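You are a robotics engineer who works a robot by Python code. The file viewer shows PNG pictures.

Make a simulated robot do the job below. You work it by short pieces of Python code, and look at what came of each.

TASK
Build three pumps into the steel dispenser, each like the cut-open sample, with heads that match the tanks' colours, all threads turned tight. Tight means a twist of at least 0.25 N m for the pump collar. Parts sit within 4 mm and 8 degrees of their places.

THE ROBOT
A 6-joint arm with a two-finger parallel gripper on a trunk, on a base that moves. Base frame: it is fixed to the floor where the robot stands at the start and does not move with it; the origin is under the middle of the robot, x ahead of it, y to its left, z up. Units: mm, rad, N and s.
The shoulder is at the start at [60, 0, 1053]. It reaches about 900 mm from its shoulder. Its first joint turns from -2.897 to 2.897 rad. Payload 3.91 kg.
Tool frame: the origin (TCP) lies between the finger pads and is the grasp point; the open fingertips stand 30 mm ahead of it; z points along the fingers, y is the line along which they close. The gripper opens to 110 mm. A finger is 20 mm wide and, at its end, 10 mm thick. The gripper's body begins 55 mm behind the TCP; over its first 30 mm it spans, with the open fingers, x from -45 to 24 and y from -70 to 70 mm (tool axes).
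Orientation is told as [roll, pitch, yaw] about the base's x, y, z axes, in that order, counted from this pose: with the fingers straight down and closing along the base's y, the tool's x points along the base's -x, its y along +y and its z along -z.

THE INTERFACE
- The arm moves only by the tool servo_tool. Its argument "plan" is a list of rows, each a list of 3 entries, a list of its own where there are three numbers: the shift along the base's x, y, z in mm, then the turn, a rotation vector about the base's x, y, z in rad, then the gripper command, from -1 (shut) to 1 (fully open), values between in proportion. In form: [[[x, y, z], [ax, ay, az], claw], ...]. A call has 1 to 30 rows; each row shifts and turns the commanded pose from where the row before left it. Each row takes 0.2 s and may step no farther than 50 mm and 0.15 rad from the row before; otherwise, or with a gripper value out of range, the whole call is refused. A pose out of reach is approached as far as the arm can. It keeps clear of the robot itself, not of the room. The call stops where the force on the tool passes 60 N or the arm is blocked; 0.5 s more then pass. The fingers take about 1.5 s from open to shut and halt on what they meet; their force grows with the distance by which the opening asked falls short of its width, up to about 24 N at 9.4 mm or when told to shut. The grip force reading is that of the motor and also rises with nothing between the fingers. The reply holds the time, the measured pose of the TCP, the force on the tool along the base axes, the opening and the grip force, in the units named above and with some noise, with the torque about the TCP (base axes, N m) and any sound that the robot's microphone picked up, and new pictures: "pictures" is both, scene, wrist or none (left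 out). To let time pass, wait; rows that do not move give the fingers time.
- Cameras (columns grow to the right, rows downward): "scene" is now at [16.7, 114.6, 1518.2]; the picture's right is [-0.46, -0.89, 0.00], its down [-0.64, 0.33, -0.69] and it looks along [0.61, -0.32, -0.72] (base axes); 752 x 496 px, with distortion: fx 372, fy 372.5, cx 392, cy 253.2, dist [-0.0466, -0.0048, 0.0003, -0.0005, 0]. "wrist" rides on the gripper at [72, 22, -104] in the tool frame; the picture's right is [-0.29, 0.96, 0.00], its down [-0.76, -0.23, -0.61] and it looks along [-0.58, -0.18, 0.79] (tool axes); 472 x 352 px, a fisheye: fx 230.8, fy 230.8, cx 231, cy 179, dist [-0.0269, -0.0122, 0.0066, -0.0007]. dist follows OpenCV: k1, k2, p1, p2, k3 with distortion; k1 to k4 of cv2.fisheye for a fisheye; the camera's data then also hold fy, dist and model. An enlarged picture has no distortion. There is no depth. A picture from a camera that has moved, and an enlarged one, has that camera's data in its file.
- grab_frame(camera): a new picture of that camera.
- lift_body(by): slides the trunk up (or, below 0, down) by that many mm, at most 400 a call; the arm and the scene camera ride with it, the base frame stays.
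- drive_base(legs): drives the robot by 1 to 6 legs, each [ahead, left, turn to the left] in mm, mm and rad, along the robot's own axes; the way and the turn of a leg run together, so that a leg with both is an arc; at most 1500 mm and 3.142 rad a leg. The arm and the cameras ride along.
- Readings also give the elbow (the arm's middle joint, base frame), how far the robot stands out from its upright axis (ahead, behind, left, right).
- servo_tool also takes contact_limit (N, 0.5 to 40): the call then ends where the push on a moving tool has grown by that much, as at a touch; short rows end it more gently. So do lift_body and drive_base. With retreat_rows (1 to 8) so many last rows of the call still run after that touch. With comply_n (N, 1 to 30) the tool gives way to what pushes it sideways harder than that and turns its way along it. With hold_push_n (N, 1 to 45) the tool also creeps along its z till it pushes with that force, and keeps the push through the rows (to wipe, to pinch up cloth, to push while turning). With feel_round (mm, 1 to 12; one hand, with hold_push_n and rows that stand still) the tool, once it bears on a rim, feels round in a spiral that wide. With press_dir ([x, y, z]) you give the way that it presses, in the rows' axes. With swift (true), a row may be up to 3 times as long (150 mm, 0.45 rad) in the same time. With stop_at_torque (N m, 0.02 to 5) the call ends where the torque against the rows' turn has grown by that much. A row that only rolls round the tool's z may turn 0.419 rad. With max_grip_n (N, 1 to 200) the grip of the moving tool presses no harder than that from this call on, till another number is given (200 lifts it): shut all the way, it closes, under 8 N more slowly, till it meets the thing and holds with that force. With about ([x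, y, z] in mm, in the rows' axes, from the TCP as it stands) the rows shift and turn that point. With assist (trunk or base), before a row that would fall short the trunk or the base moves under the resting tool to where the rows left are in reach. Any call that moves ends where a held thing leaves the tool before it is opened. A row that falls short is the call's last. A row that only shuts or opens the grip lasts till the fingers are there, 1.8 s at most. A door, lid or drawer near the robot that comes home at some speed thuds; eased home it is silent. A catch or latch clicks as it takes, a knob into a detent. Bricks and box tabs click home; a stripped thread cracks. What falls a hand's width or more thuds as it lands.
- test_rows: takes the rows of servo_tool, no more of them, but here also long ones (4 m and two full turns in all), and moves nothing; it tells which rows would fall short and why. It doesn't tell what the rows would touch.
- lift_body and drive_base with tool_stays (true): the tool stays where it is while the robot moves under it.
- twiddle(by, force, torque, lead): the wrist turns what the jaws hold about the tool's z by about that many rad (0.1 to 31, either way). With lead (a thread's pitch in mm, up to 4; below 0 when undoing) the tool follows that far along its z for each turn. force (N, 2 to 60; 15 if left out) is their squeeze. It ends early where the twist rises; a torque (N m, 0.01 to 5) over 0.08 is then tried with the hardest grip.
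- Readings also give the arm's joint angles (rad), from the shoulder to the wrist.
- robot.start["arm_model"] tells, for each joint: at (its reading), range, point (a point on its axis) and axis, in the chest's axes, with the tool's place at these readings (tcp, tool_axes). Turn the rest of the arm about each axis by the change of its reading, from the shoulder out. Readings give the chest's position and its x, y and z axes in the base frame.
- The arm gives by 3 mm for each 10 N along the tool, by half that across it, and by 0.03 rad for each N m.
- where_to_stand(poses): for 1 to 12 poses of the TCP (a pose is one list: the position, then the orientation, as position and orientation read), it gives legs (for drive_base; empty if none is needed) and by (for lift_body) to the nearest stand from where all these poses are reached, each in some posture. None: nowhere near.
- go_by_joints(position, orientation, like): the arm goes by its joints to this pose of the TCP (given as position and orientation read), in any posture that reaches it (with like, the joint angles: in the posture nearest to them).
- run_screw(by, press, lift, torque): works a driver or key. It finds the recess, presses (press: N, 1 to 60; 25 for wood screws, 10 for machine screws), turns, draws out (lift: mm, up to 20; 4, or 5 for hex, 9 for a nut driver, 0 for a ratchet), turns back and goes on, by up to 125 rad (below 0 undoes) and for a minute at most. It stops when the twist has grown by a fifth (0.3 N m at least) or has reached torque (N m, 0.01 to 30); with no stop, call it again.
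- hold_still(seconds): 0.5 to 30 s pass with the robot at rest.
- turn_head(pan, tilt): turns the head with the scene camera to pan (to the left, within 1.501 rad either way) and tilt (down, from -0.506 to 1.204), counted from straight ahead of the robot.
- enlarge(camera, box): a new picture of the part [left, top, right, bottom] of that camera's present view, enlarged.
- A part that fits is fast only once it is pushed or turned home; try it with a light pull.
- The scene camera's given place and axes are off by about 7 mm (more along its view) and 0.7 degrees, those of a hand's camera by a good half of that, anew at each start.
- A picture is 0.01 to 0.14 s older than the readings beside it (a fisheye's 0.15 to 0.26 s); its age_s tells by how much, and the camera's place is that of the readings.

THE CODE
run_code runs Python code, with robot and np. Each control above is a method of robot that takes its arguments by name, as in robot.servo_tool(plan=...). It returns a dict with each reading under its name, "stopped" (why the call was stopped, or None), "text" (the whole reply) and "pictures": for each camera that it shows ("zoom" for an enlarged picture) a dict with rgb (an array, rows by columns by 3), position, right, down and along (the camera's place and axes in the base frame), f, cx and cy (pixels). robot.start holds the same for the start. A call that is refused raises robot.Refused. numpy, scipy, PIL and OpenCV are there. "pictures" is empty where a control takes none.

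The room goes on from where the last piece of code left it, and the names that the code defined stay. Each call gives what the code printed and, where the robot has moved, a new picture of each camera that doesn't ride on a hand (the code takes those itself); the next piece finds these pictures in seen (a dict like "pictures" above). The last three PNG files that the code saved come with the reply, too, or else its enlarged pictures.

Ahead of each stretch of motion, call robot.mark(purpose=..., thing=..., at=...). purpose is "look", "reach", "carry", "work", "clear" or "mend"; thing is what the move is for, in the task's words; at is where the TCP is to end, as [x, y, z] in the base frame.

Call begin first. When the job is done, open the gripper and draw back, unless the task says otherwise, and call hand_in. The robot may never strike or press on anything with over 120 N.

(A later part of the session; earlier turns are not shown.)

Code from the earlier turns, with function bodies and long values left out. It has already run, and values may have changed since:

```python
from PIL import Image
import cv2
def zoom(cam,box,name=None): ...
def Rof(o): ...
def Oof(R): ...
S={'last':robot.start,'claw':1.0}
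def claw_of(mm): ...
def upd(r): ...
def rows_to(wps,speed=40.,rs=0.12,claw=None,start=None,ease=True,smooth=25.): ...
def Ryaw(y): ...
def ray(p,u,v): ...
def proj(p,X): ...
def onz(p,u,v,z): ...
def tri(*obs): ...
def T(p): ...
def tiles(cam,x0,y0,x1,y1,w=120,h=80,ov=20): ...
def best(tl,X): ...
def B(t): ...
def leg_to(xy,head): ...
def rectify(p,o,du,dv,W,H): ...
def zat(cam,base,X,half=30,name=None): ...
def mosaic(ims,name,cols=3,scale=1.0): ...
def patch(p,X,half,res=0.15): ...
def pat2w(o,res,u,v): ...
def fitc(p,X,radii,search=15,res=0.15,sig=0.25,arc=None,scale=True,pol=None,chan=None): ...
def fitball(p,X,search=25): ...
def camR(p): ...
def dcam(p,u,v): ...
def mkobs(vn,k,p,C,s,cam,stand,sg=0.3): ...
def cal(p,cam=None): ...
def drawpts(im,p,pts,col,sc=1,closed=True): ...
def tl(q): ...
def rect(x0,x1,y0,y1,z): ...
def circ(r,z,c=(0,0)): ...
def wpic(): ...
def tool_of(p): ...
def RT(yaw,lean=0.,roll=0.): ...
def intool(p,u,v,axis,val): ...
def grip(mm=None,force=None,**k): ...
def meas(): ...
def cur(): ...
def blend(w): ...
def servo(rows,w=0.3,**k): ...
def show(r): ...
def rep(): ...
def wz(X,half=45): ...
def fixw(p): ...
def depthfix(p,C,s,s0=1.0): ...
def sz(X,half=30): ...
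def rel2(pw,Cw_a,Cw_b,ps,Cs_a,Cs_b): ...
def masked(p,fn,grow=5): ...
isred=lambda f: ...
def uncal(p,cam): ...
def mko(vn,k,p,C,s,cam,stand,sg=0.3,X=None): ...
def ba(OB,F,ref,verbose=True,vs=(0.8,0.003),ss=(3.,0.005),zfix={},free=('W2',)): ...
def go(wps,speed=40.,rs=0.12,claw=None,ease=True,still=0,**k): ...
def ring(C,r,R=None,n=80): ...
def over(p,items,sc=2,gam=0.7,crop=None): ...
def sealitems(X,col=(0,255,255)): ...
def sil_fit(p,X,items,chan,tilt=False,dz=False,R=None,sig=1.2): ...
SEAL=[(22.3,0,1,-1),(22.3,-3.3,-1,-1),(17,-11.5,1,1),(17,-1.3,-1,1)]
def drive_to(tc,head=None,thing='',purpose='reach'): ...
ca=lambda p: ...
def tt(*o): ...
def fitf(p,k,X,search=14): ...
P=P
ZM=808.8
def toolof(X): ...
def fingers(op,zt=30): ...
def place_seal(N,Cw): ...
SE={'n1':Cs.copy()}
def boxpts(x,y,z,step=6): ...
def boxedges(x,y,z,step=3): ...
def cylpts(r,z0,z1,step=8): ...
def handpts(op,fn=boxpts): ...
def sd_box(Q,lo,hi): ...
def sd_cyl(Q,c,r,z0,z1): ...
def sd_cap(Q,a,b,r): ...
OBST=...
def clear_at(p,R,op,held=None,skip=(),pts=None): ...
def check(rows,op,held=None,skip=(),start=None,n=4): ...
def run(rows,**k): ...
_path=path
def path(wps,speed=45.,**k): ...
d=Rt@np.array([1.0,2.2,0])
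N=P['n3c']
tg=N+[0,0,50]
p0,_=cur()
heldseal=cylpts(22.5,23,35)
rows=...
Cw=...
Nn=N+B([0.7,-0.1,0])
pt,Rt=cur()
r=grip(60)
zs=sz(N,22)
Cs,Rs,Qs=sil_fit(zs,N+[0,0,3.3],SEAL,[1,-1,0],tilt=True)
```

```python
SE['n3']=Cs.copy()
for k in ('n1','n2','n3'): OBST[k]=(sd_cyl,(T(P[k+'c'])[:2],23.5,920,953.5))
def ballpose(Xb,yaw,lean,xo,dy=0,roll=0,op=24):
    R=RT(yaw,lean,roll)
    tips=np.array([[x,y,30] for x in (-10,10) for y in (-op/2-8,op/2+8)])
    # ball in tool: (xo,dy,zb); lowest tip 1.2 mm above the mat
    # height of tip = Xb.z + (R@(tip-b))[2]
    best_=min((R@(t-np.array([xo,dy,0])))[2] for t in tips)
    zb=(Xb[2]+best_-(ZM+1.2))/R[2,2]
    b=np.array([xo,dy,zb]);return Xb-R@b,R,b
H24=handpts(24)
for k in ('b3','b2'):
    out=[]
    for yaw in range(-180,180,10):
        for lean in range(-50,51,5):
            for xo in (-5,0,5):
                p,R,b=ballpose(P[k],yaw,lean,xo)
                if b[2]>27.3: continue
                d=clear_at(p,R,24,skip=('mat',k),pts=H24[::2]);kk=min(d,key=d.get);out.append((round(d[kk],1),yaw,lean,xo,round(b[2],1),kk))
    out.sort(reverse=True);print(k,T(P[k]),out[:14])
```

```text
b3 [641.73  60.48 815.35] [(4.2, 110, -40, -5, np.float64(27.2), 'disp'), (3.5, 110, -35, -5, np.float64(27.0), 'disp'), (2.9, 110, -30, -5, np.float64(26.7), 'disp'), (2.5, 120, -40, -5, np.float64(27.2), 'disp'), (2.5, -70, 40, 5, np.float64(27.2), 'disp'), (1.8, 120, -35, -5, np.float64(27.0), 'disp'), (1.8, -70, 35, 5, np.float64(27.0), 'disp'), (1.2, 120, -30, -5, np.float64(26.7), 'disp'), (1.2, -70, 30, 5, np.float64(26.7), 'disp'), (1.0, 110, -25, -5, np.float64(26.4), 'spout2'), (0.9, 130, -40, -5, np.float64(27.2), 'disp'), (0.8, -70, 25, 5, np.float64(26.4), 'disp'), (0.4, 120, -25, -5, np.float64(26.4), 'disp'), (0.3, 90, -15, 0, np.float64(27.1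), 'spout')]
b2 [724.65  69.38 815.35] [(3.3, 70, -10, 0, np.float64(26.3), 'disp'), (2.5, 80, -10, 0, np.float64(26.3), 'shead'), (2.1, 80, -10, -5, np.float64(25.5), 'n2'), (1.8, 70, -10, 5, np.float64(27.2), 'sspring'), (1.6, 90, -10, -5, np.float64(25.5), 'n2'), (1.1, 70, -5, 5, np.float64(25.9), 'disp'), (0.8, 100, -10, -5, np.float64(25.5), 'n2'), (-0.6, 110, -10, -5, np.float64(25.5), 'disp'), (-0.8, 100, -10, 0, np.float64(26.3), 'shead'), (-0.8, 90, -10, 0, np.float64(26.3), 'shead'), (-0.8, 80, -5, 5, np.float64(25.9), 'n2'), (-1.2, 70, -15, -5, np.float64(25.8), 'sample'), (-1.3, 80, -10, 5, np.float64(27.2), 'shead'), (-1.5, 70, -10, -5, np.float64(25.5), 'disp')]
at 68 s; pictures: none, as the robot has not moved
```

```python
def evalball(k,yaw,lean,xo,dy,roll=0,skip=(),det=False,sub=2):
    op=12.7+2*(abs(dy)+4.5)
    p,R,b=ballpose(P[k],yaw,lean,xo,dy,roll,op)
    d=clear_at(p,R,op,skip=('mat',k)+tuple(skip),pts=HP(int(round(op/4)*4))[::sub]);kk=min(d,key=d.get)
    if det: return p,R,b,op,sorted([(round(v,1),n) for n,v in d.items()])[:6]
    return d[kk],b[2],kk
import functools
@functools.lru_cache(None)
def HP(op): return handpts(op)
out=[]
for yaw in list(range(100,171,10))+list(range(-80,-9,10)):
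    for lean in (25,30,35,40,45,50,55):
        s=-1 if yaw>0 else 1
        for xo in (5,6,7):
            c,zb,kk=evalball('b3',yaw,s*lean,s*xo,0)
            if zb<27.3: out.append((round(c,1),yaw,s*lean,s*xo,round(float(zb),1),kk))
out.sort(reverse=True);print(out[:20])
out=[]
for yaw in range(60,111,5):
    for lean in (-12,-9,-6,-3,0):
        for xo in (0,4):
            for dy in (-30,-20,-10,0,10,15,20,25,30,35,40):
                c,zb,kk=evalball('b2',yaw,lean,xo,dy,skip=('b3',))
                if zb<27.3: out.append((round(c,1),yaw,lean,xo,dy,round(float(zb),1),kk))
out.sort(reverse=True);print(out[:20])
for dy in (0,10,15,20,25,30): print([o for o in out if abs(o[4])==dy][:2])
```

```text
[(4.8, 110, -40, -5, 27.2, 'board'), (4.5, 120, -55, -6, 26.4, 'disp'), (4.2, 110, -35, -5, 27.0, 'disp'), (3.7, 120, -50, -6, 26.5, 'disp'), (3.6, 110, -30, -5, 26.7, 'disp'), (3.6, 110, -40, -6, 26.4, 'disp'), (3.5, 120, -40, -5, 27.2, 'disp'), (3.2, -70, 40, 5, 27.2, 'disp'), (3.0, 120, -45, -6, 26.4, 'disp'), (3.0, 120, -55, -7, 25.0, 'disp'), (3.0, 110, -35, -6, 26.3, 'disp'), (2.8, 120, -35, -5, 27.0, 'disp'), (2.5, 130, -55, -6, 26.4, 'disp'), (2.5, 110, -30, -6, 26.1, 'disp'), (2.5, -70, 45, 6, 26.4, 'board'), (2.5, -70, 35, 5, 27.0, 'disp'), (2.4, 120, -40, -6, 26.4, 'disp'), (2.4, 120, -50, -7, 25.3, 'disp'), (2.4, 110, -40, -7, 25.5, 'disp'), (2.2, 130, -40, -5, 27.2, 'disp')]
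[(11.0, 85, -12, 0, 40, 26.7, 'n2'), (9.8, 85, -12, 0, 35, 26.7, 'n2'), (9.7, 95, -9, 4, 40, 26.8, 'sbase'), (9.1, 90, -9, 4, 40, 26.8, 'n2'), (9.0, 95, -9, 4, 35, 26.8, 'n2'), (8.8, 90, -3, 0, -30, 25.2, 'n2'), (8.6, 95, -9, 0, 40, 26.2, 'n2'), (8.6, 85, -12, 0, 30, 26.7, 'n2'), (8.1, 90, -12, 0, 40, 26.7, 'board'), (8.1, 90, -12, 0, 35, 26.7, 'board'), (8.1, 90, -12, 0, 30, 26.7, 'board'), (8.1, 85, -3, 0, -30, 25.2, 'spout'), (8.0, 90, 0, 4, -30, 24.7, 'n2'), (7.7, 85, -3, 4, -20, 25.4, 'n2'), (7.5, 85, -12, 0, 25, 26.7, 'n2'), (7.3, 90, -9, 4, 35, 26.8, 'n2'), (7.3, 85, -9, 4, 40, 26.8, 'n2'), (7.1, 100, -9, 0, 35, 26.2, 'sbase'), (7.0, 80, -12, 0, 30, 26.7, 'n2'), (6.8, 95, -9, 4, 30, 26.8, 'n2')]
[(6.3, 75, -9, 0, 0, 26.2, 'disp'), (5.7, 75, -6, 4, 0, 26.1, 'n2')]
[(5.3, 80, -3, 4, -10, 25.4, 'n2'), (5.2, 75, -12, 0, 10, 26.7, 'shead')]
[(6.2, 75, -12, 0, 15, 26.7, 'n2'), (5.5, 80, -12, 0, 15, 26.7, 'n2')]
[(7.7, 85, -3, 4, -20, 25.4, 'n2'), (6.6, 85, -3, 0, -20, 25.2, 'n2')]
[(7.5, 85, -12, 0, 25, 26.7, 'n2'), (6.1, 80, -12, 0, 25, 26.7, 'n2')]
[(8.8, 90, -3, 0, -30, 25.2, 'n2'), (8.6, 85, -12, 0, 30, 26.7, 'n2')]
at 68 s; pictures: none, as the robot has not moved
```

```python
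def evalball(k,yaw,lean,xo,dy,roll=0,skip=(),det=False,sub=2,gap=3.5):
    op=12.7+2*(abs(dy)+gap)
    p,R,b=ballpose(P[k],yaw,lean,xo,dy,roll,op)
    d=clear_at(p,R,op,skip=('mat',k)+tuple(skip),pts=HP(int(round(op/2)*2))[::sub]);kk=min(d,key=d.get)
    if det: return p,R,b,op,sorted([(round(v,1),n) for n,v in d.items()])[:6]
    return d[kk],b[2],kk
far=[k for k in OBST if k[0] in 'kpcht' or k in ('s1','s2','s3','b1','rack','wall')]
out=[]
for yaw in range(80,121,5):
    for lean in (-50,-45,-40,-35,-30,-25,-20,-16,-12,-8):
        for xo in (-5,-2.5,0,3):
            for dy in (-30,-20,-10,0):
                if abs(lean)>25 and (xo>-5): continue
                c,zb,kk=evalball('b3',yaw,lean,xo,dy,skip=far)
                if zb<27.5: out.append((round(c,1),yaw,lean,xo,dy,round(float(zb),1),kk))
out.sort(reverse=True)
for dy in (0,10,20,30): print([o for o in out if abs(o[4])==dy][:5])
```

```text
[(4.9, 115, -45, -5, 0, 27.4, 'disp'), (4.8, 110, -40, -5, 0, 27.2, 'board'), (4.2, 120, -45, -5, 0, 27.4, 'disp'), (4.2, 110, -35, -5, 0, 27.0, 'disp'), (4.1, 115, -40, -5, 0, 27.2, 'disp')]
[(2.0, 100, -35, -5, -10, 27.0, 'sample'), (1.8, 100, -30, -5, -10, 26.7, 'sample'), (1.8, 100, -40, -5, -10, 27.2, 'sample'), (1.8, 100, -45, -5, -10, 27.4, 'sample'), (1.4, 105, -45, -5, -10, 27.4, 'disp')]
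[(2.7, 95, -30, -5, -20, 26.7, 'board'), (2.6, 95, -35, -5, -20, 27.0, 'board'), (2.6, 95, -45, -5, -20, 27.4, 'board'), (2.5, 95, -40, -5, -20, 27.2, 'board'), (0.8, 95, -12, -5, -20, 25.6, 'spout2')]
[(5.5, 85, -8, 0, -30, 26.0, 'n1'), (4.8, 85, -8, -2.5, -30, 25.7, 'n1'), (4.6, 95, -12, 3, -30, 27.3, 'n1'), (4.5, 95, -12, 0, -30, 26.7, 'n1'), (3.8, 90, -12, -5, -30, 25.6, 'spout2')]
at 68 s; pictures: none, as the robot has not moved
```

```python
BARREL=[(21.3,0,0,0),(15.5,0,0,0)]
for k in ('n1','n2','n3'): OBST[k]=(sd_cyl,(T(P[k+'c'])[:2],23.5,920,950))
def reach_barrel(k,frm):
    p0,R0_=cur();tg=P[k]+[0,0,23.0]
    rows=path([(p0+[0,0,45],R0_),(B([585,85,1030]),None),(B([585,250,1010]),None),(tg+[0,0,55],RT(0)),(tg,None)],claw=claw_of(58),still=1)
    if check(rows,58,skip=(frm,))<4: return
    robot.mark(purpose='reach',thing='barrel',at=tg.tolist())
    r=run(rows)
    z=wz(P[k],52)
    C,s,ov=fitc(z,P[k],[15.5,21.3],5,pol=[1,-1]);print(toolof(C),s,toolof(depthfix(z,C,s)))
    mosaic([z['rgb'],ov],'a.png');return C
C=reach_barrel('k3','n3')
```

```text
clearance [('k3', (7.5, 18)), ('spout2', (13.9, 6)), ('k2', (14.3, 20)), ('spout', (20.6, 6))] rows 21
{'clock': 71.9, 'stopped': None, 'position': [853.1, -140.2, 945.4], 'force': [-0.1, 0.6, -0.1], 'wrist_torque': [0.01, -0.02, -0.01], 'opening': 58.3, 'grip_force': 0.1} dev [ 0.96 -0.11 -0.14] [ 2.93  1.06 -0.01]
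[ 0.93 -1.02 22.96] 0.9705831913520703 [-1.15 -1.71 26.78]
at 72 s; pictures: scene, a.png
```

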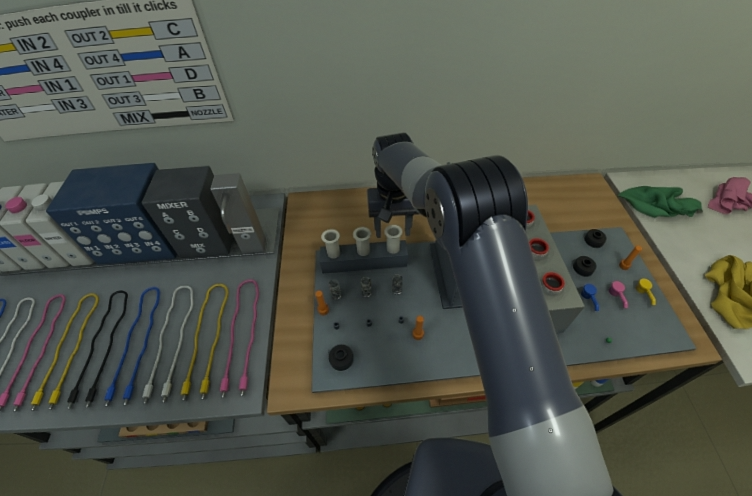

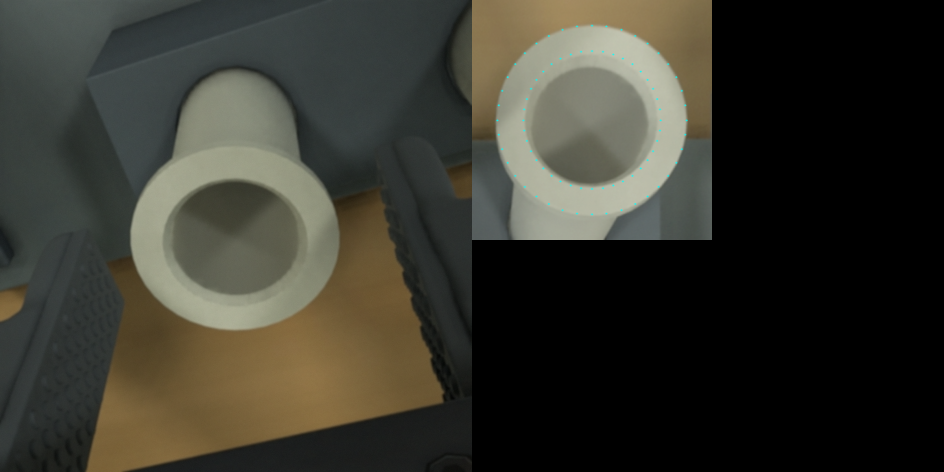

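```python
zs=sz(P['k3'],22);Cs,s,ov=fitc(zs,P['k3'],[15.5,21.3],5,pol=[1,-1]);print(toolof(Cs),s)
mosaic([over(zs,[(fingers(58.3),(255,255,0)),(ring(Cs,21.3),(0,255,255))],1.6)],'a.png')
```

```text
[-1.66 -0.77 22.96] 0.9975288704781393
at 72 s; pictures: a.png
```

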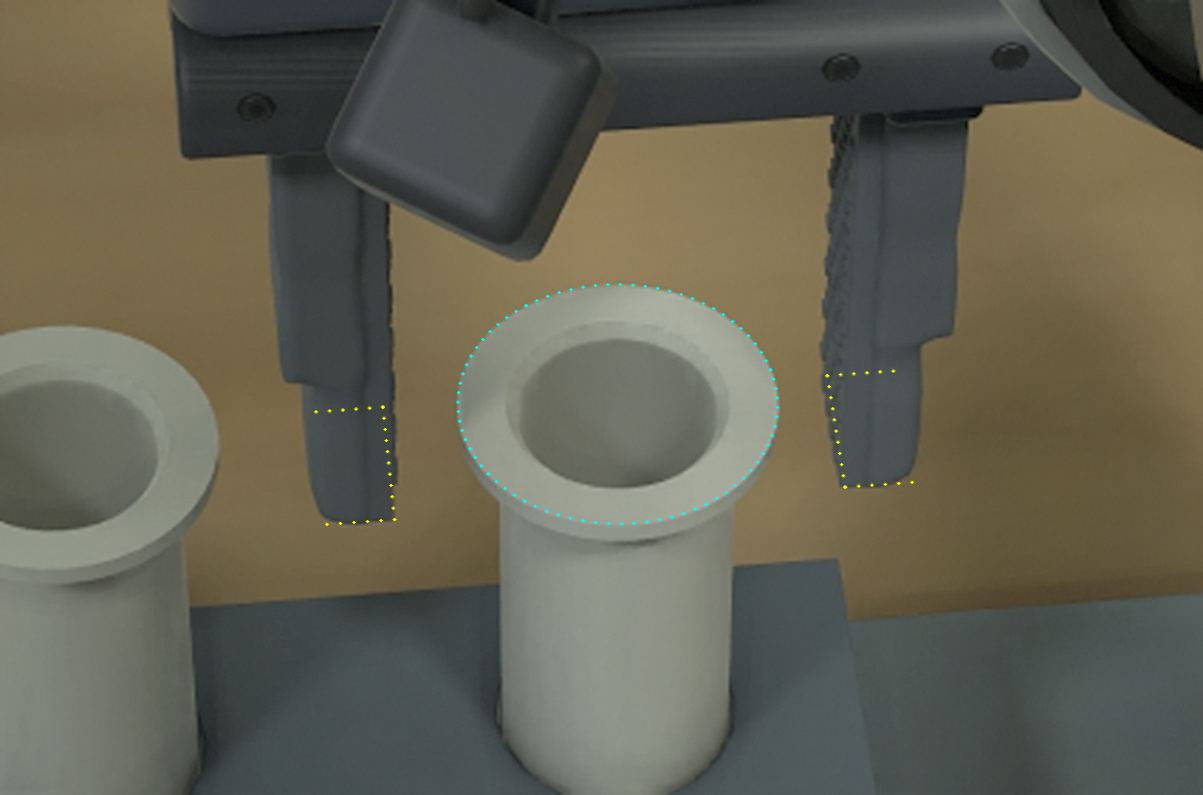

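```python
def center_grip(ct,force=12,zc=0):
    pt,Rt=cur();d=Rt@np.array([ct[0],ct[1],0]);d[2]=zc
    rows=[[[0,0,0],[0,0,0],-1.0]]
    if np.linalg.norm(d)>0.7: rows=[[d.tolist(),[0,0,0],S['claw']]]+rows
    r=servo(rows,max_grip_n=force);show(r);return r
heldbar=np.vstack([cylpts(21.3,23,27),cylpts(16,27,112),cylpts(7,112,137)])
def carry_barrel(k,n,yaw=-15):
    OBST.pop(k,None)
    p0,R0_=cur();Sx=SE[n];tg=np.r_[Sx[:2],Sx[2]+137+10]
    rows=path([(p0+[0,0,95],R0_,20),(B([585,265,1075]),None,70),(B([575,75,1115]),None,70),(tg+[0,0,15],RT(yaw),20),(tg,None)],still=2)
    if check(rows[4:],42,heldbar,skip=('mat',n),start=(p0+np.sum([r_[0] for r_ in rows[:4]],0),R0_))<4: return
    robot.mark(purpose='carry',thing='barrel',at=(Sx+[0,0,30]).tolist())
    r=run(rows);rep()
r=center_grip([-1.4,-1.1])
carry_barrel('k3','n3')
pt,Rt=cur()
z=wz(pt+Rt@[0,0,70],60);zs=sz(pt+Rt@[0,0,100],34)
mosaic([cv2.resize(z['rgb'],None,fx=1.5,fy=1.5),cv2.resize(zs['rgb'],None,fx=1.4,fy=1.4)],'a.png')
```

```text
{'clock': 73.3, 'stopped': None, 'position': [855.4, -140.9, 945.7], 'force': [-0.5, 0.2, 1.2], 'wrist_torque': [0.07, -0.02, 0.0], 'opening': 42.2, 'grip_force': 11.4} dev [1.51 1.05 0.34] [ 2.57  4.89 -0.79]
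clearance [('n2', (26.1, 11)), ('disp', (33.5, 17)), ('board', (47.2, 3)), ('n1', (47.9, 9))] rows 18
{'clock': 77.8, 'stopped': None, 'position': [693.0, -416.4, 1096.3], 'force': [0.2, -0.6, -0.3], 'wrist_torque': [0.0, -0.03, -0.05], 'opening': 42.3, 'grip_force': 12.1} dev [-0.8  -0.93 -0.23] [-1.53 -2.68  2.49]
tcp [ 693.58 -415.51 1096.43] T [ 808.35  -16.36 1096.43] ori deg [  0.01  -0.05 -14.96] [-0.094, 1.077, 0.0, 0.485, 0.002, 1.574, -0.049]
at 78 s; pictures: scene
```

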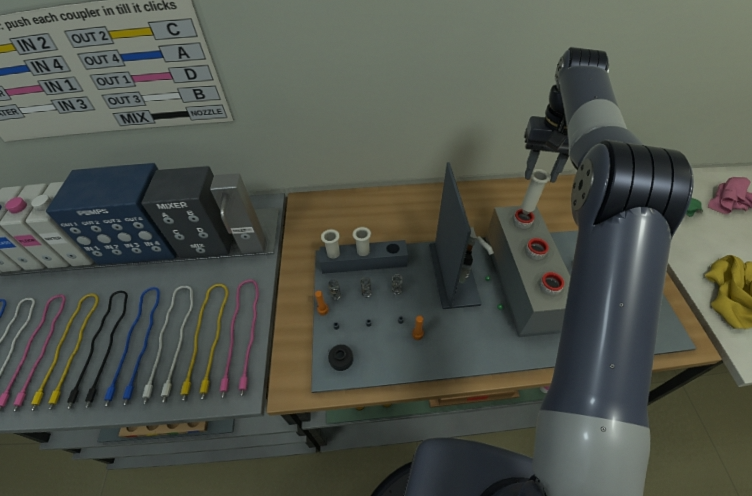

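```python
pt,Rt=cur()
z=wz(pt+Rt@[0,0,90],42);zs=sz(pt+Rt@[0,0,100],34)
Cf,s,ov=fitc(wz(pt+Rt@[0,0,23],52),pt+Rt@[0,0,23],[15.5,21.3],4,pol=[1,-1]);print('flange',toolof(Cf),s)
ax=Rt[:,2]
its=[(ring(Cf,21.3),(0,255,255)),(ring(Cf+ax*87,16),(255,255,0)),(ring(Cf+ax*113,6),(0,255,0)),(ring(SE['n3'],22.3),(255,0,255))]
mosaic([over(z,its,1.6),over(zs,its,1.6)[:,250:950]],'a.png')
```

```text
flange [-0.27  0.02 23.  ] 1.0040336267196892
at 78 s; pictures: a.png
```

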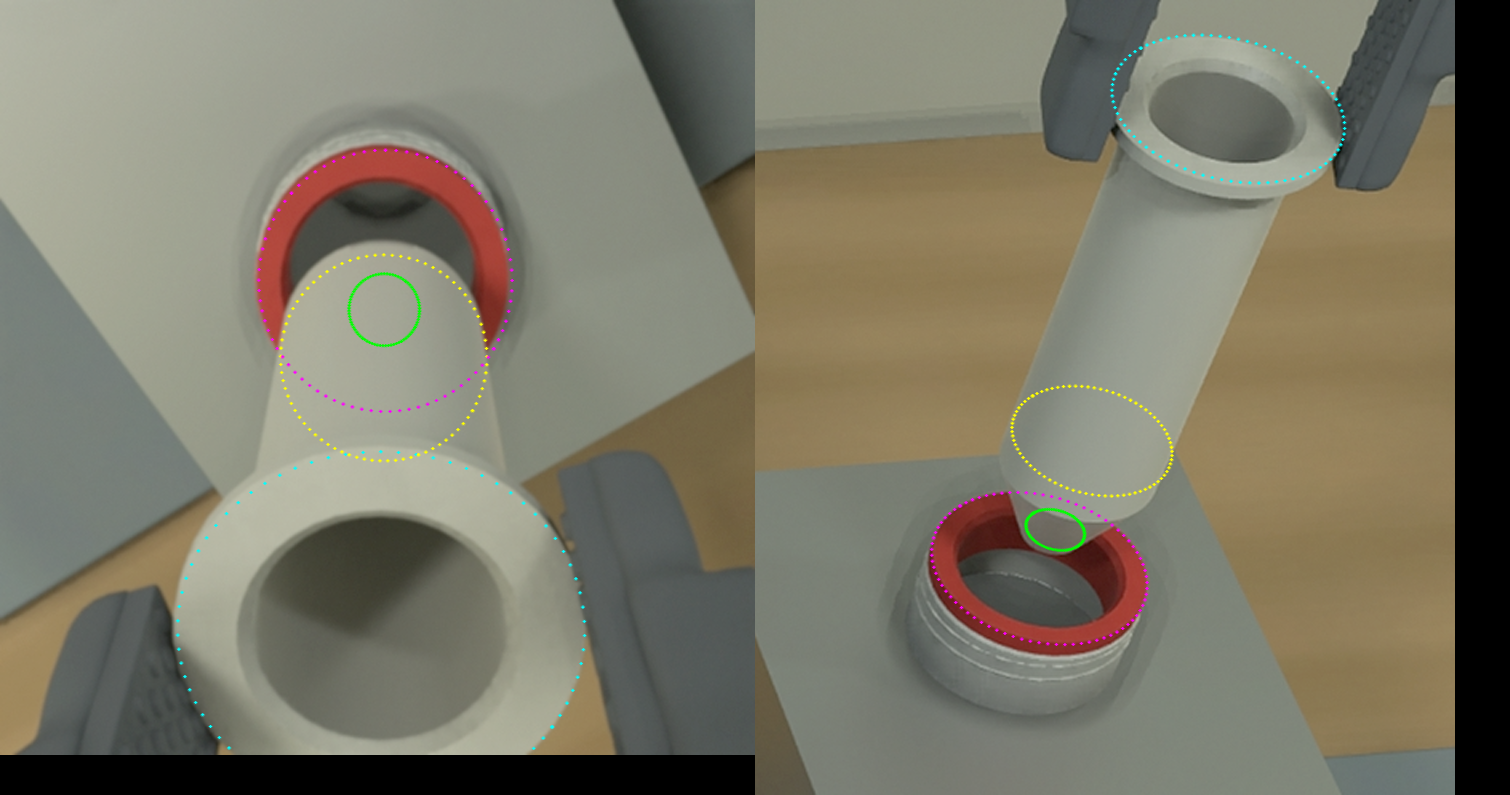

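```python
def insert(tg,lim=6,step=5.,purpose='carry',thing='',slowlast=6.):
    pt,Rt=cur();robot.mark(purpose=purpose,thing=thing,at=list(map(float,tg)))
    tg=np.array(tg,float);D=tg-pt;h=-D[2]
    n1=max(int(np.ceil((h-slowlast)/step)),1);n1=min(n1,26)
    rows=[]
    for j in range(n1):
        f=1./min(n1,3) if j<3 else 0
        rows.append([[D[0]*f,D[1]*f,-(h-slowlast)/n1],[0,0,0],S['claw']])
    rows+=[[[0,0,-slowlast/3],[0,0,0],S['claw']]]*3
    return run(rows,contact_limit=lim)
Sx=SE['n3']
r=insert(np.r_[(pt+Sx-Cf)[:2],Sx[2]+30.8],thing='barrel')
zs=sz(Sx,24);Image.fromarray(zs['rgb']).save('a.png')
```

```text
{'clock': 83.3, 'stopped': None, 'position': [693.1, -414.3, 980.8], 'force': [-0.6, 0.1, 0.5], 'wrist_torque': [0.03, 0.0, -0.05], 'opening': 42.3, 'grip_force': 11.7} dev [-0.58  0.34  0.57] [-1.42 -2.65  1.37]
at 83 s; pictures: scene, a.png
```

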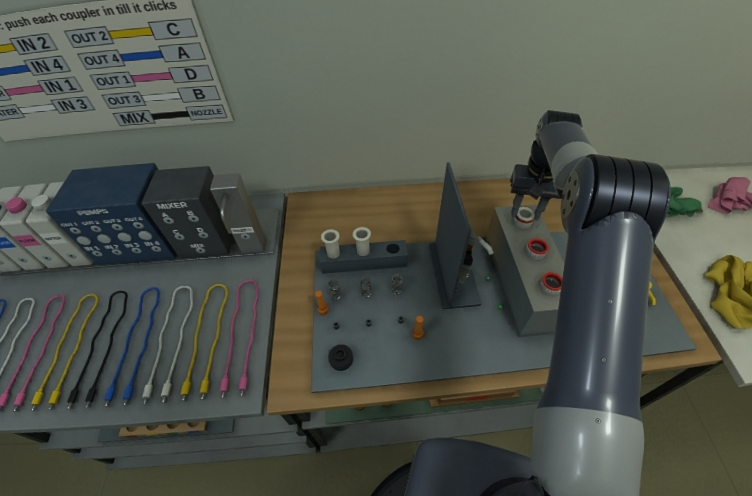

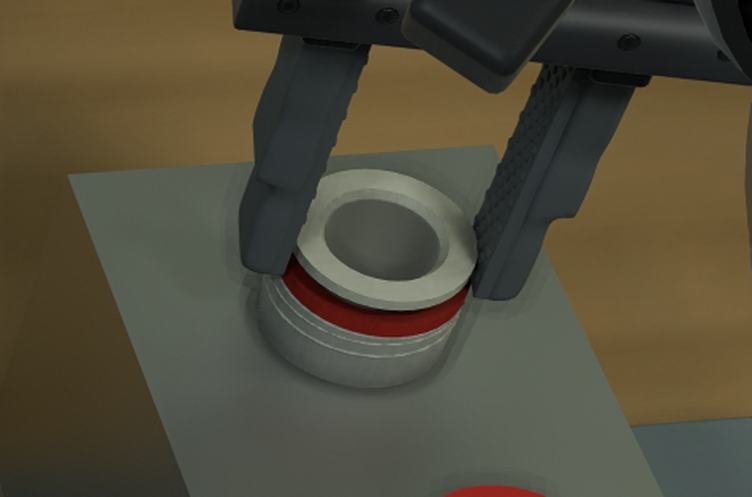

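```python
robot.mark(purpose='clear',thing='barrel',at=r['position'])
r=grip(58)
zs=sz(SE['n3'],22)
BT={}
Cb,s,ov=fitc(zs,SE['n3']+[0,0,3.3],[15.5,21.3],4,pol=[1,-1]);BT['n3']=Cb;print('barrel top',T(Cb)-T(SE['n3']),s)
im1=over(zs,[(ring(Cb,21.3),(0,255,255))],2,crop=(Cb,300))
for n in ('n2','n1'):
    z2_=sz(P[n],22);Cs,Rs,Qs=sil_fit(z2_,P[n+'c']+[0,0,3.3],SEAL,[1,-1,0],tilt=True);print(n,T(Cs),T(Cs)-T(P[n+'c']),np.degrees(Rs[:2,2]));SE[n]=Cs
mosaic([im1,over(z2_,[(Qs,(0,255,255))],2,crop=(Cs,300))],'b.png')
OBST['n3']=(sd_cyl,(T(P['n3c'])[:2],23.5,920,953.5))
def reach_barrel(k,frm):
    p0,R0_=cur();tg=P[k]+[0,0,23.3]+B([0.8,-0.5,0])
    rows=path([(p0+[0,0,45],R0_),(B([575,75,1030]),None,60),(B([585,260,1010]),None,70),(tg+[0,0,55],RT(0)),(tg,None)],claw=claw_of(58),still=2)
    if check(rows,58,skip=(frm,))<4: return
    robot.mark(purpose='reach',thing='barrel',at=tg.tolist())
    r=run(rows)
    z=wz(P[k],52)
    C,s,ov=fitc(z,P[k],[15.5,21.3],5,pol=[1,-1]);print(toolof(C),s,toolof(depthfix(z,C,s)))
    mosaic([z['rgb'],ov],'a.png');return toolof(depthfix(z,C,s))
ct=reach_barrel('k2','n3')
```

```text
{'clock': 83.9, 'stopped': None, 'position': [694.2, -415.1, 980.7], 'force': [-0.1, 0.3, -0.2], 'wrist_torque': [0.05, -0.03, -0.05], 'opening': 58.3, 'grip_force': 0.1} dev [0.71 0.35 0.64] [-0.17 -0.49 -5.19]
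barrel top [-0.45  0.43  3.3 ] 0.9958865653235375
n2 [714.03 -16.85 949.5 ] [ 0.79 -0.62  3.3 ] [ 0.22 -0.49]
n1 [619.19 -16.23 949.5 ] [0.55 0.29 3.3 ] [ 0.15 -0.74]
clearance [('k2', (7.0, 19)), ('k1', (14.7, 19)), ('spout2', (22.5, 6)), ('board', (29.1, 10))] rows 23
{'clock': 88.9, 'stopped': None, 'position': [889.1, -75.1, 946.2], 'force': [0.3, 0.3, -0.5], 'wrist_torque': [0.02, -0.03, 0.0], 'opening': 58.3, 'grip_force': 0.0} dev [-1.12  1.14 -0.91] [ 2.04 -0.24 -7.16]
[-2.99  0.01 23.03] 1.0100704711548945 [-2.26  0.23 21.77]
at 89 s; pictures: scene, b.png, a.png
```

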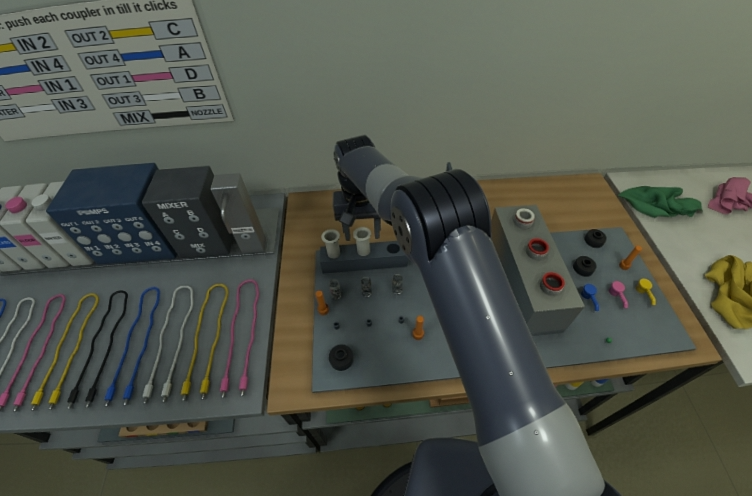

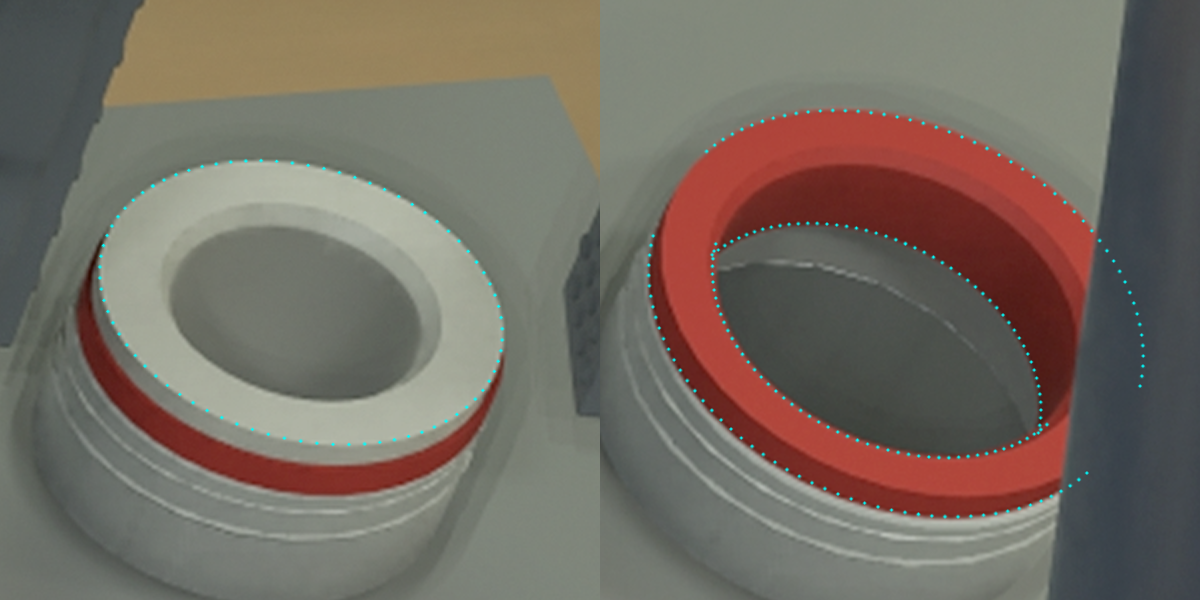

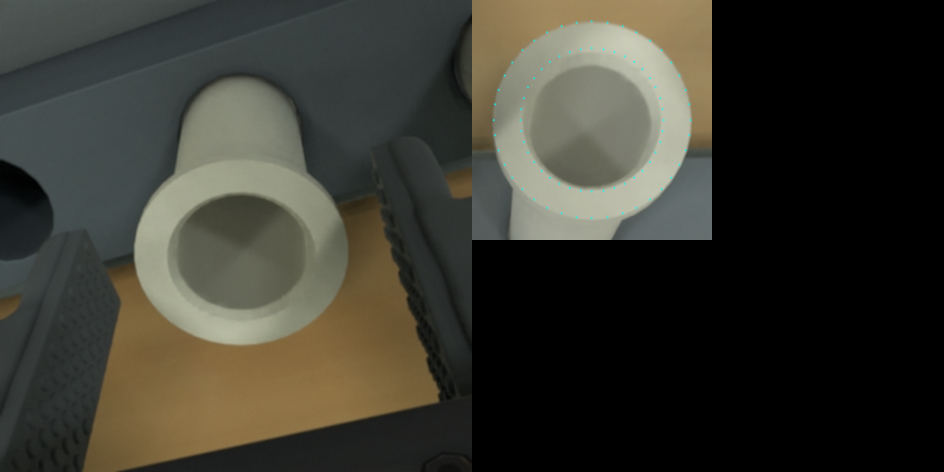

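```python
def center_grip(ct,force=12,zc=0):
    pt,Rt=cur();d=Rt@np.array([ct[0],ct[1],0]);d[2]=zc
    rows=[[[0,0,0],[0,0,0],-1.0]]
    if abs(ct[1])>1.0 or abs(ct[0])>3 or abs(zc)>0.8: rows=[[d.tolist(),[0,0,0],S['claw']]]+rows
    r=servo(rows,max_grip_n=force);show(r);return r
def carry_barrel(k,n,yaw=-20,off=(0,0)):
    OBST.pop(k,None)
    p0,R0_=cur();Sx=SE[n];Rg=RT(yaw);tg=np.r_[Sx[:2]-(Rg@[off[0],off[1],0])[:2],Sx[2]+137+10]
    rows=path([(p0+[0,0,95],R0_,20),(B([585,275,1075]),None,90),(B([575,85,1115]),None,70),(tg+[0,0,15],Rg,20),(tg,None)],still=2)
    if check(rows[4:],42,heldbar,skip=('mat',n),start=(p0+np.sum([r_[0] for r_ in rows[:4]],0),R0_))<4: return
    robot.mark(purpose='carry',thing='barrel',at=(Sx+[0,0,30]).tolist())
    r=run(rows);rep()
def look_barrel(n):
    pt,Rt=cur()
    z=wz(pt+Rt@[0,0,90],42);zs=sz(pt+Rt@[0,0,100],36)
    Cf,s,ov=fitc(wz(pt+Rt@[0,0,23],52),pt+Rt@[0,0,23],[15.5,21.3],4,pol=[1,-1]);print('flange',toolof(Cf),s,'to seal',T(SE[n])-T(Cf))
    ax=np.array([0,0,-1.])
    its=[(ring(Cf,21.3),(0,255,255)),(ring(Cf+ax*94,16),(255,255,0)),(ring(Cf+ax*113,6),(0,255,0)),(ring(SE[n],22.3),(255,0,255))]
    mosaic([over(z,its,1.6),over(zs,its,1.6)[:,250:950]],'a.png');return Cf
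r=center_grip(ct)
carry_barrel('k2','n2',off=(-2.5,0))
Cf=look_barrel('n2')
```

```text
{'clock': 90.2, 'stopped': None, 'position': [889.5, -75.3, 946.7], 'force': [0.3, 0.0, 0.5], 'wrist_torque': [0.02, 0.0, 0.02], 'opening': 42.2, 'grip_force': 11.8} dev [-0.16 -0.33 -0.06] [ 1.54  4.3  -1.5 ]
clearance [('disp', (33.5, 16)), ('n1', (36.8, 10)), ('spout2', (49.1, 8)), ('p2', (50.2, 3))] rows 17
{'clock': 94.6, 'stopped': None, 'position': [610.3, -367.9, 1097.3], 'force': [-0.3, -0.8, 0.0], 'wrist_torque': [0.03, -0.01, 0.01], 'opening': 42.2, 'grip_force': 10.7} dev [0.4  0.06 0.34] [-1.96  1.09  1.08]
tcp [ 609.97 -367.19 1096.6 ] T [ 711.78  -15.92 1096.6 ] ori deg [ -0.04  -0.01 -19.98] [-0.042, 0.775, 0.0, 1.038, -0.003, 1.325, -0.01]
flange [-3.17 -0.18 23.  ] 1.0062925368433822 to seal [  -0.66    0.34 -124.1 ]
at 95 s; pictures: scene, a.png
```

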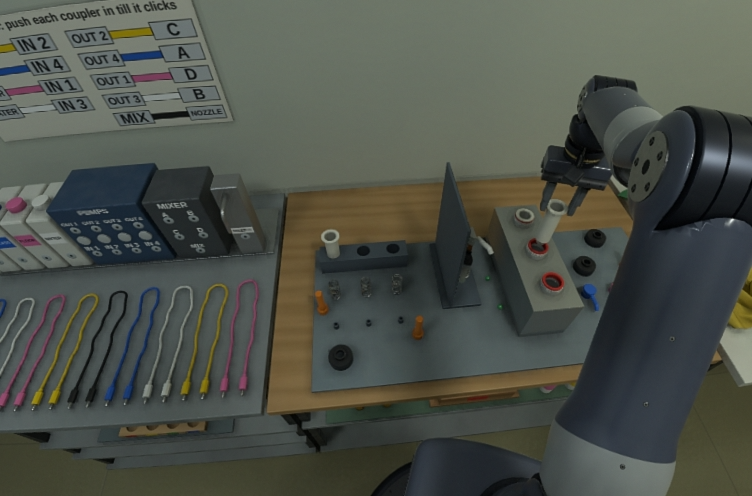

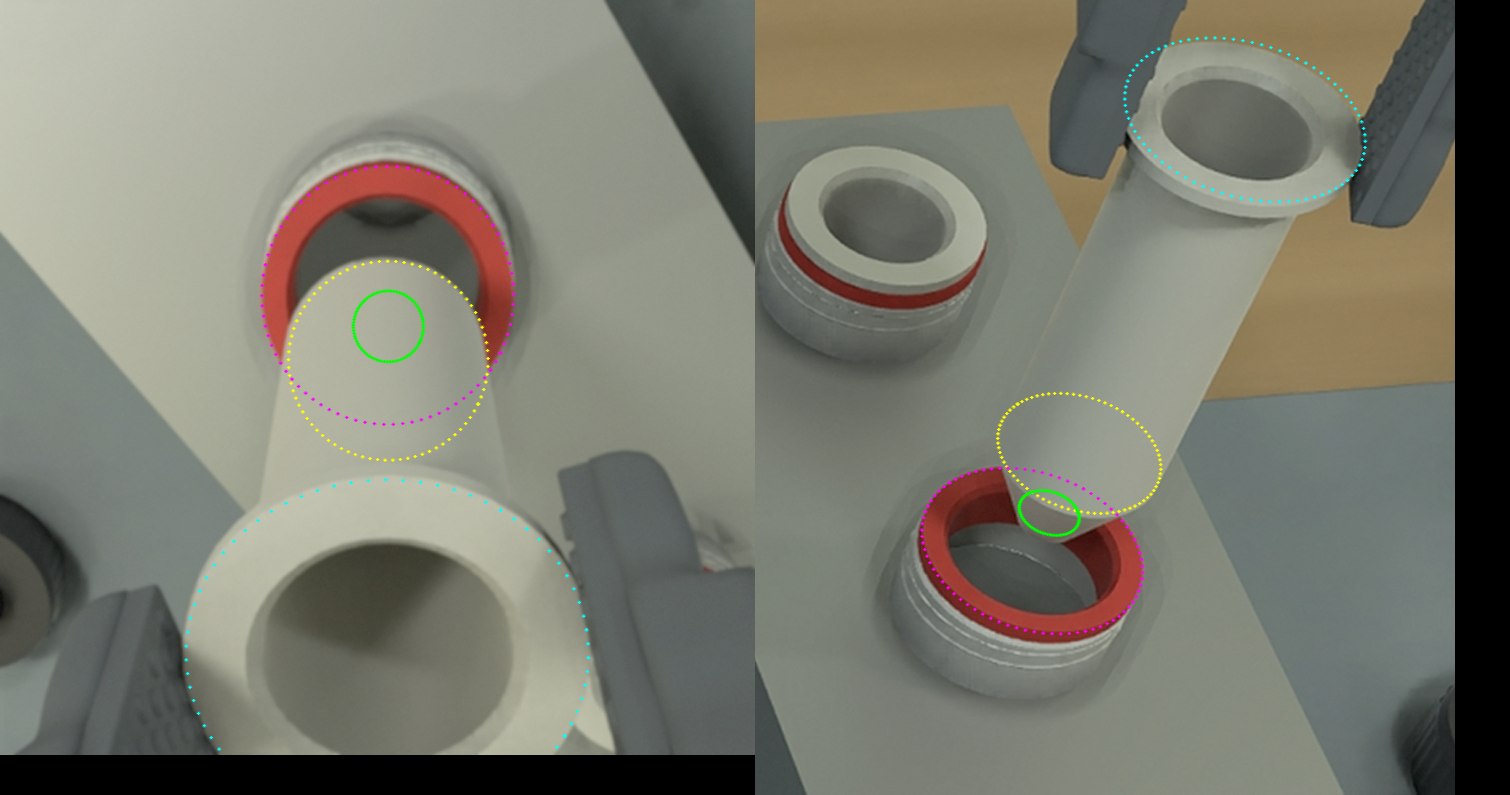

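```python
def finish_barrel(n,Cf):
    pt,Rt=cur();Sx=SE[n]
    r=insert(np.r_[(pt+0.6*(Sx-Cf))[:2],Sx[2]+30.8],thing='barrel')
    if r['position'][2]>Sx[2]+33.5: print('not down');return False
    robot.mark(purpose='clear',thing='barrel',at=r['position'])
    r=grip(58)
    zs=sz(Sx,22)
    Cb,s,ov=fitc(zs,Sx+[0,0,3.3],[15.5,21.3],4,pol=[1,-1]);BT[n]=Cb;print('barrel top',T(Cb)-T(Sx),s)
    mosaic([over(zs,[(ring(Cb,21.3),(0,255,255))],2,crop=(Cb,300))],'b.png')
    OBST[n]=(sd_cyl,(T(P[n+'c'])[:2],23.5,920,953.5));return True
def reach_barrel(k,frm):
    p0,R0_=cur();tg=P[k]+[0,0,23.3]+B([2.0,-0.5,0])
    rows=path([(p0+[0,0,45],R0_),(B([575,75,1030]),None,60),(B([585,280,1010]),None,90),(tg+[0,0,55],RT(0)),(tg,None)],claw=claw_of(58),still=2)
    if check(rows,58,skip=(frm,))<4: return
    robot.mark(purpose='reach',thing='barrel',at=tg.tolist())
    r=run(rows)
    z=wz(P[k],52)
    C,s,ov=fitc(z,P[k],[15.5,21.3],5,pol=[1,-1]);print(toolof(C),s,toolof(depthfix(z,C,s,1.005)))
    mosaic([z['rgb'],ov],'a.png');return toolof(depthfix(z,C,s,1.005))
if finish_barrel('n2',Cf): ct=reach_barrel('k1','n2')
```

```text
{'clock': 100.1, 'stopped': None, 'position': [609.5, -366.9, 980.3], 'force': [0.6, -1.4, 2.0], 'wrist_torque': [0.0, -0.04, -0.02], 'opening': 42.2, 'grip_force': 12.0} dev [0.21 0.09 0.09] [-2.7   0.89  1.23]
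{'clock': 100.7, 'stopped': None, 'position': [610.1, -367.9, 980.1], 'force': [0.8, 0.0, -0.3], 'wrist_torque': [0.0, 0.01, 0.05], 'opening': 58.4, 'grip_force': 0.0} dev [-0.67 -0.38 -0.57] [-0.88 -0.22  0.61]
barrel top [-0.46  0.11  3.3 ] 0.9973732770718431
clearance [('k1', (7.1, 21)), ('board', (28.6, 7)), ('disp', (30.3, 0)), ('spout2', (31.8, 4))] rows 22
{'clock': 105.2, 'stopped': None, 'position': [928.9, -12.4, 945.3], 'force': [0.2, -0.4, -0.2], 'wrist_torque': [0.01, 0.05, 0.0], 'opening': 58.4, 'grip_force': 0.0} dev [ 1.   -0.69 -0.65] [ 0.45 -0.   -0.92]
[-0.58 -0.54 23.11] 0.9987778822306678 [-1.02 -0.68 23.89]
at 105 s; pictures: scene, b.png, a.png
```

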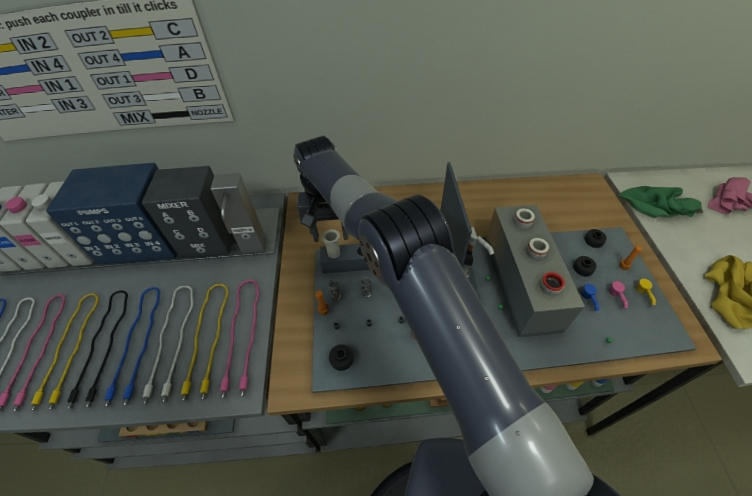

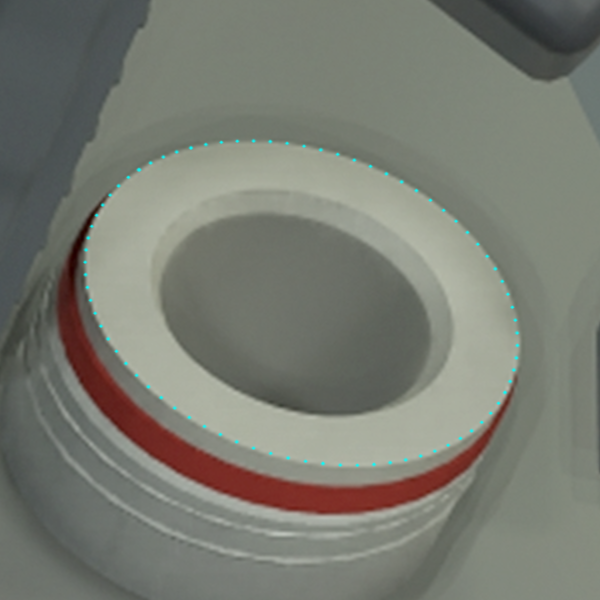

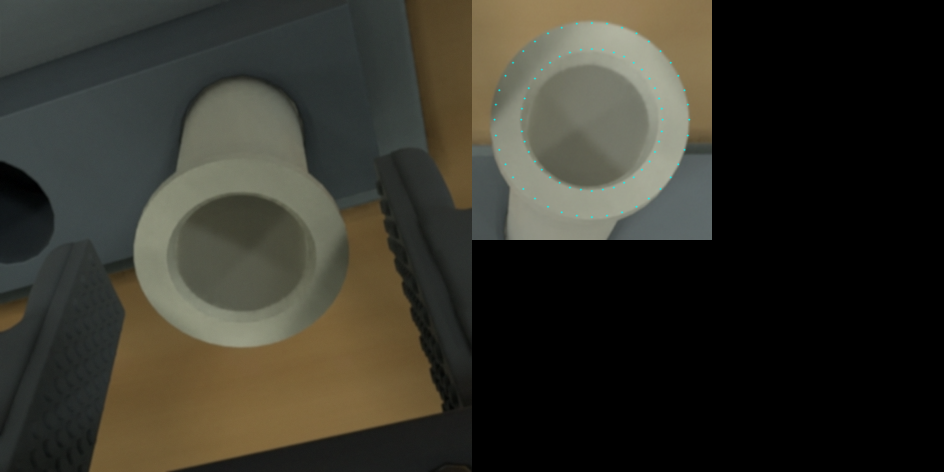

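```python
r=center_grip(ct)
OBST.pop('k1',None)
n='n1';p0,R0_=cur();Sx=SE[n];Rg=RT(-25);tg=np.r_[Sx[:2]-(Rg@[-0.8,0,0])[:2],Sx[2]+137+10]
rows=path([(p0+[0,0,95],R0_,20),(B([590,300,1075]),None,100),(B([580,110,1110]),None,60),(tg+[0,0,15],Rg,20),(tg,None)],still=2)
if check(rows[4:],42,heldbar,skip=('mat',n),start=(p0+np.sum([r_[0] for r_ in rows[:4]],0),R0_))>4:
    robot.mark(purpose='carry',thing='barrel',at=(Sx+[0,0,30]).tolist())
    r=run(rows);rep()
    Cf=look_barrel('n1')
```

```text
{'clock': 106.4, 'stopped': None, 'position': [929.0, -11.2, 945.5], 'force': [0.5, -0.5, 0.3], 'wrist_torque': [0.03, 0.03, 0.0], 'opening': 42.3, 'grip_force': 11.6} dev [ 0.9  -0.18 -0.37] [ 0.91  5.3  -1.77]
clearance [('disp', (33.5, 16)), ('spout2', (49.5, 9)), ('board', (51.0, 7)), ('p2', (53.7, 5))] rows 17
{'clock': 110.7, 'stopped': None, 'position': [527.1, -321.1, 1098.3], 'force': [0.4, 0.1, -0.7], 'wrist_torque': [-0.02, 0.0, 0.0], 'opening': 42.3, 'grip_force': 11.1} dev [-2.09 -0.29  1.39] [-2.31 -3.71  2.93]
tcp [ 528.35 -320.92 1096.91] T [ 617.96  -16.28 1096.91] ori deg [  0.03  -0.07 -24.95] [0.033, 0.552, 0.0, 1.405, 0.003, 1.182, -0.003]
flange [-0.61 -0.31 23.  ] 1.0076442198437099 to seal [   0.78    0.59 -124.42]
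at 111 s; pictures: scene, a.png
```

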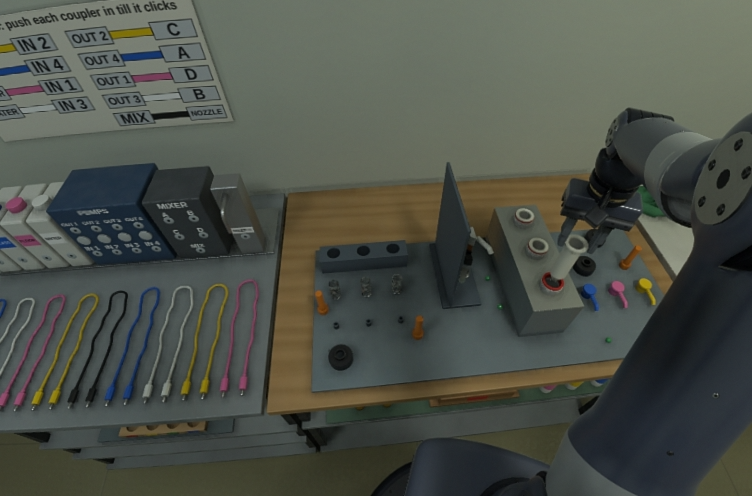

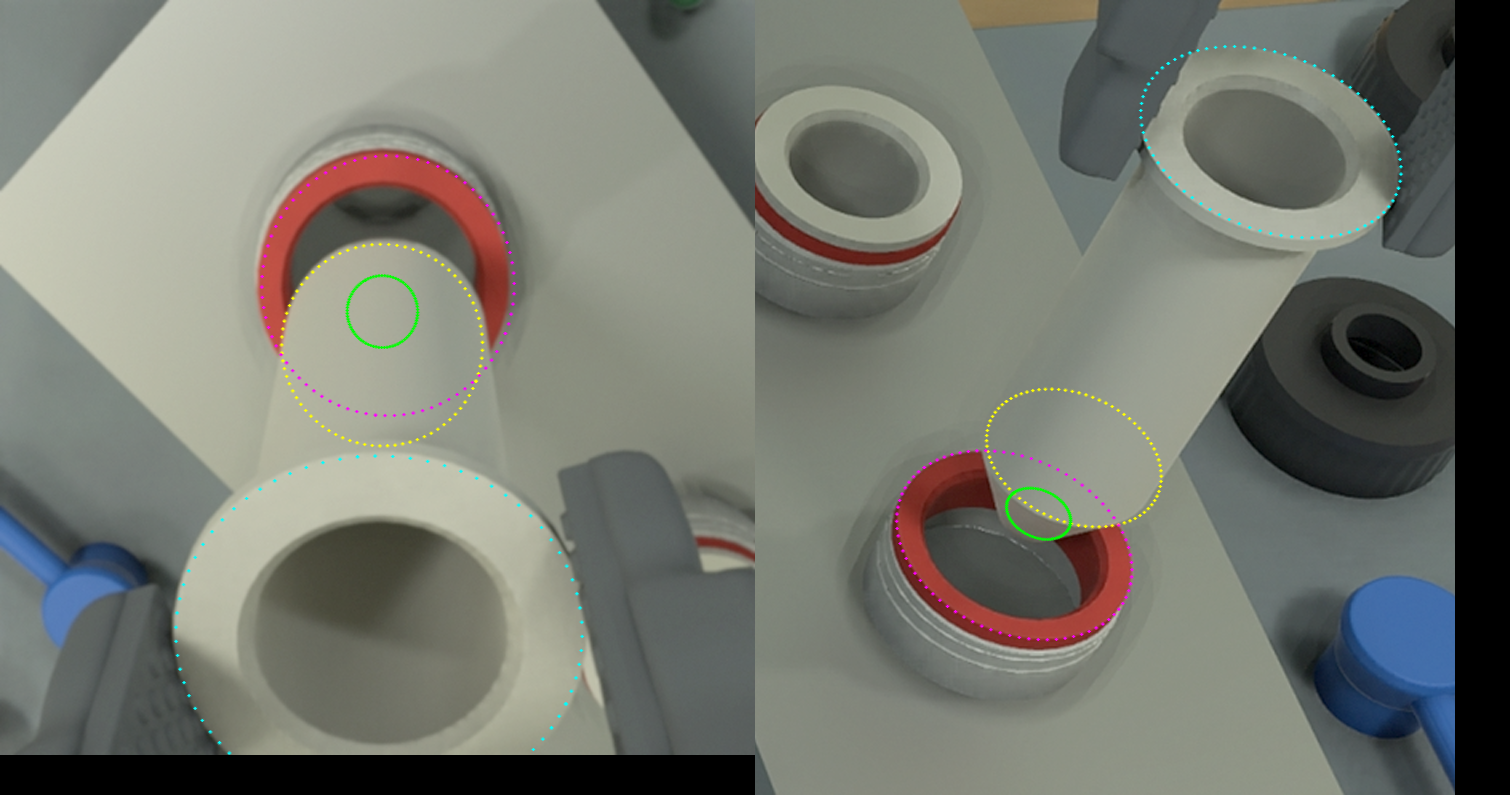

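```python
if finish_barrel('n1',Cf):
    p0,R0_=cur();tg=np.r_[P['b1'][:2],ZM+30+2.0]
    rows=path([(p0+[0,0,30],R0_,20),(B([545,-140,985]),None,60),(tg+[0,0,60],RT(-35)),(tg+[0,0,8],None)],claw=lambda f:claw_of(58 if f<0.15 else 30),still=2)
    check(rows[:4],58,skip=('n1',))
    if check(rows[4:],30,skip=('mat','b1'),start=(p0+np.sum([r_[0] for r_ in rows[:4]],0),RT(-28)))>4:
        robot.mark(purpose='reach',thing='ball',at=tg.tolist())
        r=run(rows)
        z=wz(P['b1'],35);C,rr,ov=fitball(z,P['b1'],15);print(toolof(C),rr,toolof(depthfix(z,C,rr,6.4)),depthfix(z,C,rr,6.4)-P['b1'])
        zs=sz(P['b1'],22)
        mosaic([z['rgb'],ov,zs['rgb']],'a.png')
```

```text
{'clock': 116.8, 'stopped': None, 'position': [528.1, -319.6, 980.9], 'force': [-1.5, 1.1, 2.1], 'wrist_torque': [-0.05, 0.09, -0.05], 'opening': 42.3, 'grip_force': 11.1} dev [-0.6   1.39  0.48] [-0.44 -0.92  1.44]
{'clock': 117.4, 'stopped': None, 'position': [529.4, -320.1, 980.2], 'force': [-0.4, 0.3, 0.2], 'wrist_torque': [0.02, 0.02, 0.02], 'opening': 58.1, 'grip_force': 0.0} dev [ 0.18  1.02 -0.32] [1.39 0.94 1.45]
barrel top [-0.48  1.23  3.3 ] 0.9949826915499874
clearance [('disp', (30.1, 0)), ('n2', (53.3, 0)), ('spout2', (83.9, 0)), ('spout', (90.6, 0))] rows 4
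clearance [('disp', (32.9, 0)), ('hbs', (48.2, 6)), ('n1', (59.4, 0)), ('hb', (87.6, 6))] rows 9
{'clock': 120.2, 'stopped': None, 'position': [379.2, -408.9, 847.7], 'force': [-0.9, 1.0, -0.7], 'wrist_torque': [0.01, -0.02, -0.01], 'opening': 30.0, 'grip_force': 0.1} dev [ 0.01 -0.93 -0.96] [0.61 2.41 0.51]
[ 0.21 -0.67 33.03] 6.286348094857428 [-1.04 -1.08 35.49] [-0.55 -1.67 -2.32]
at 120 s; pictures: scene, b.png
```

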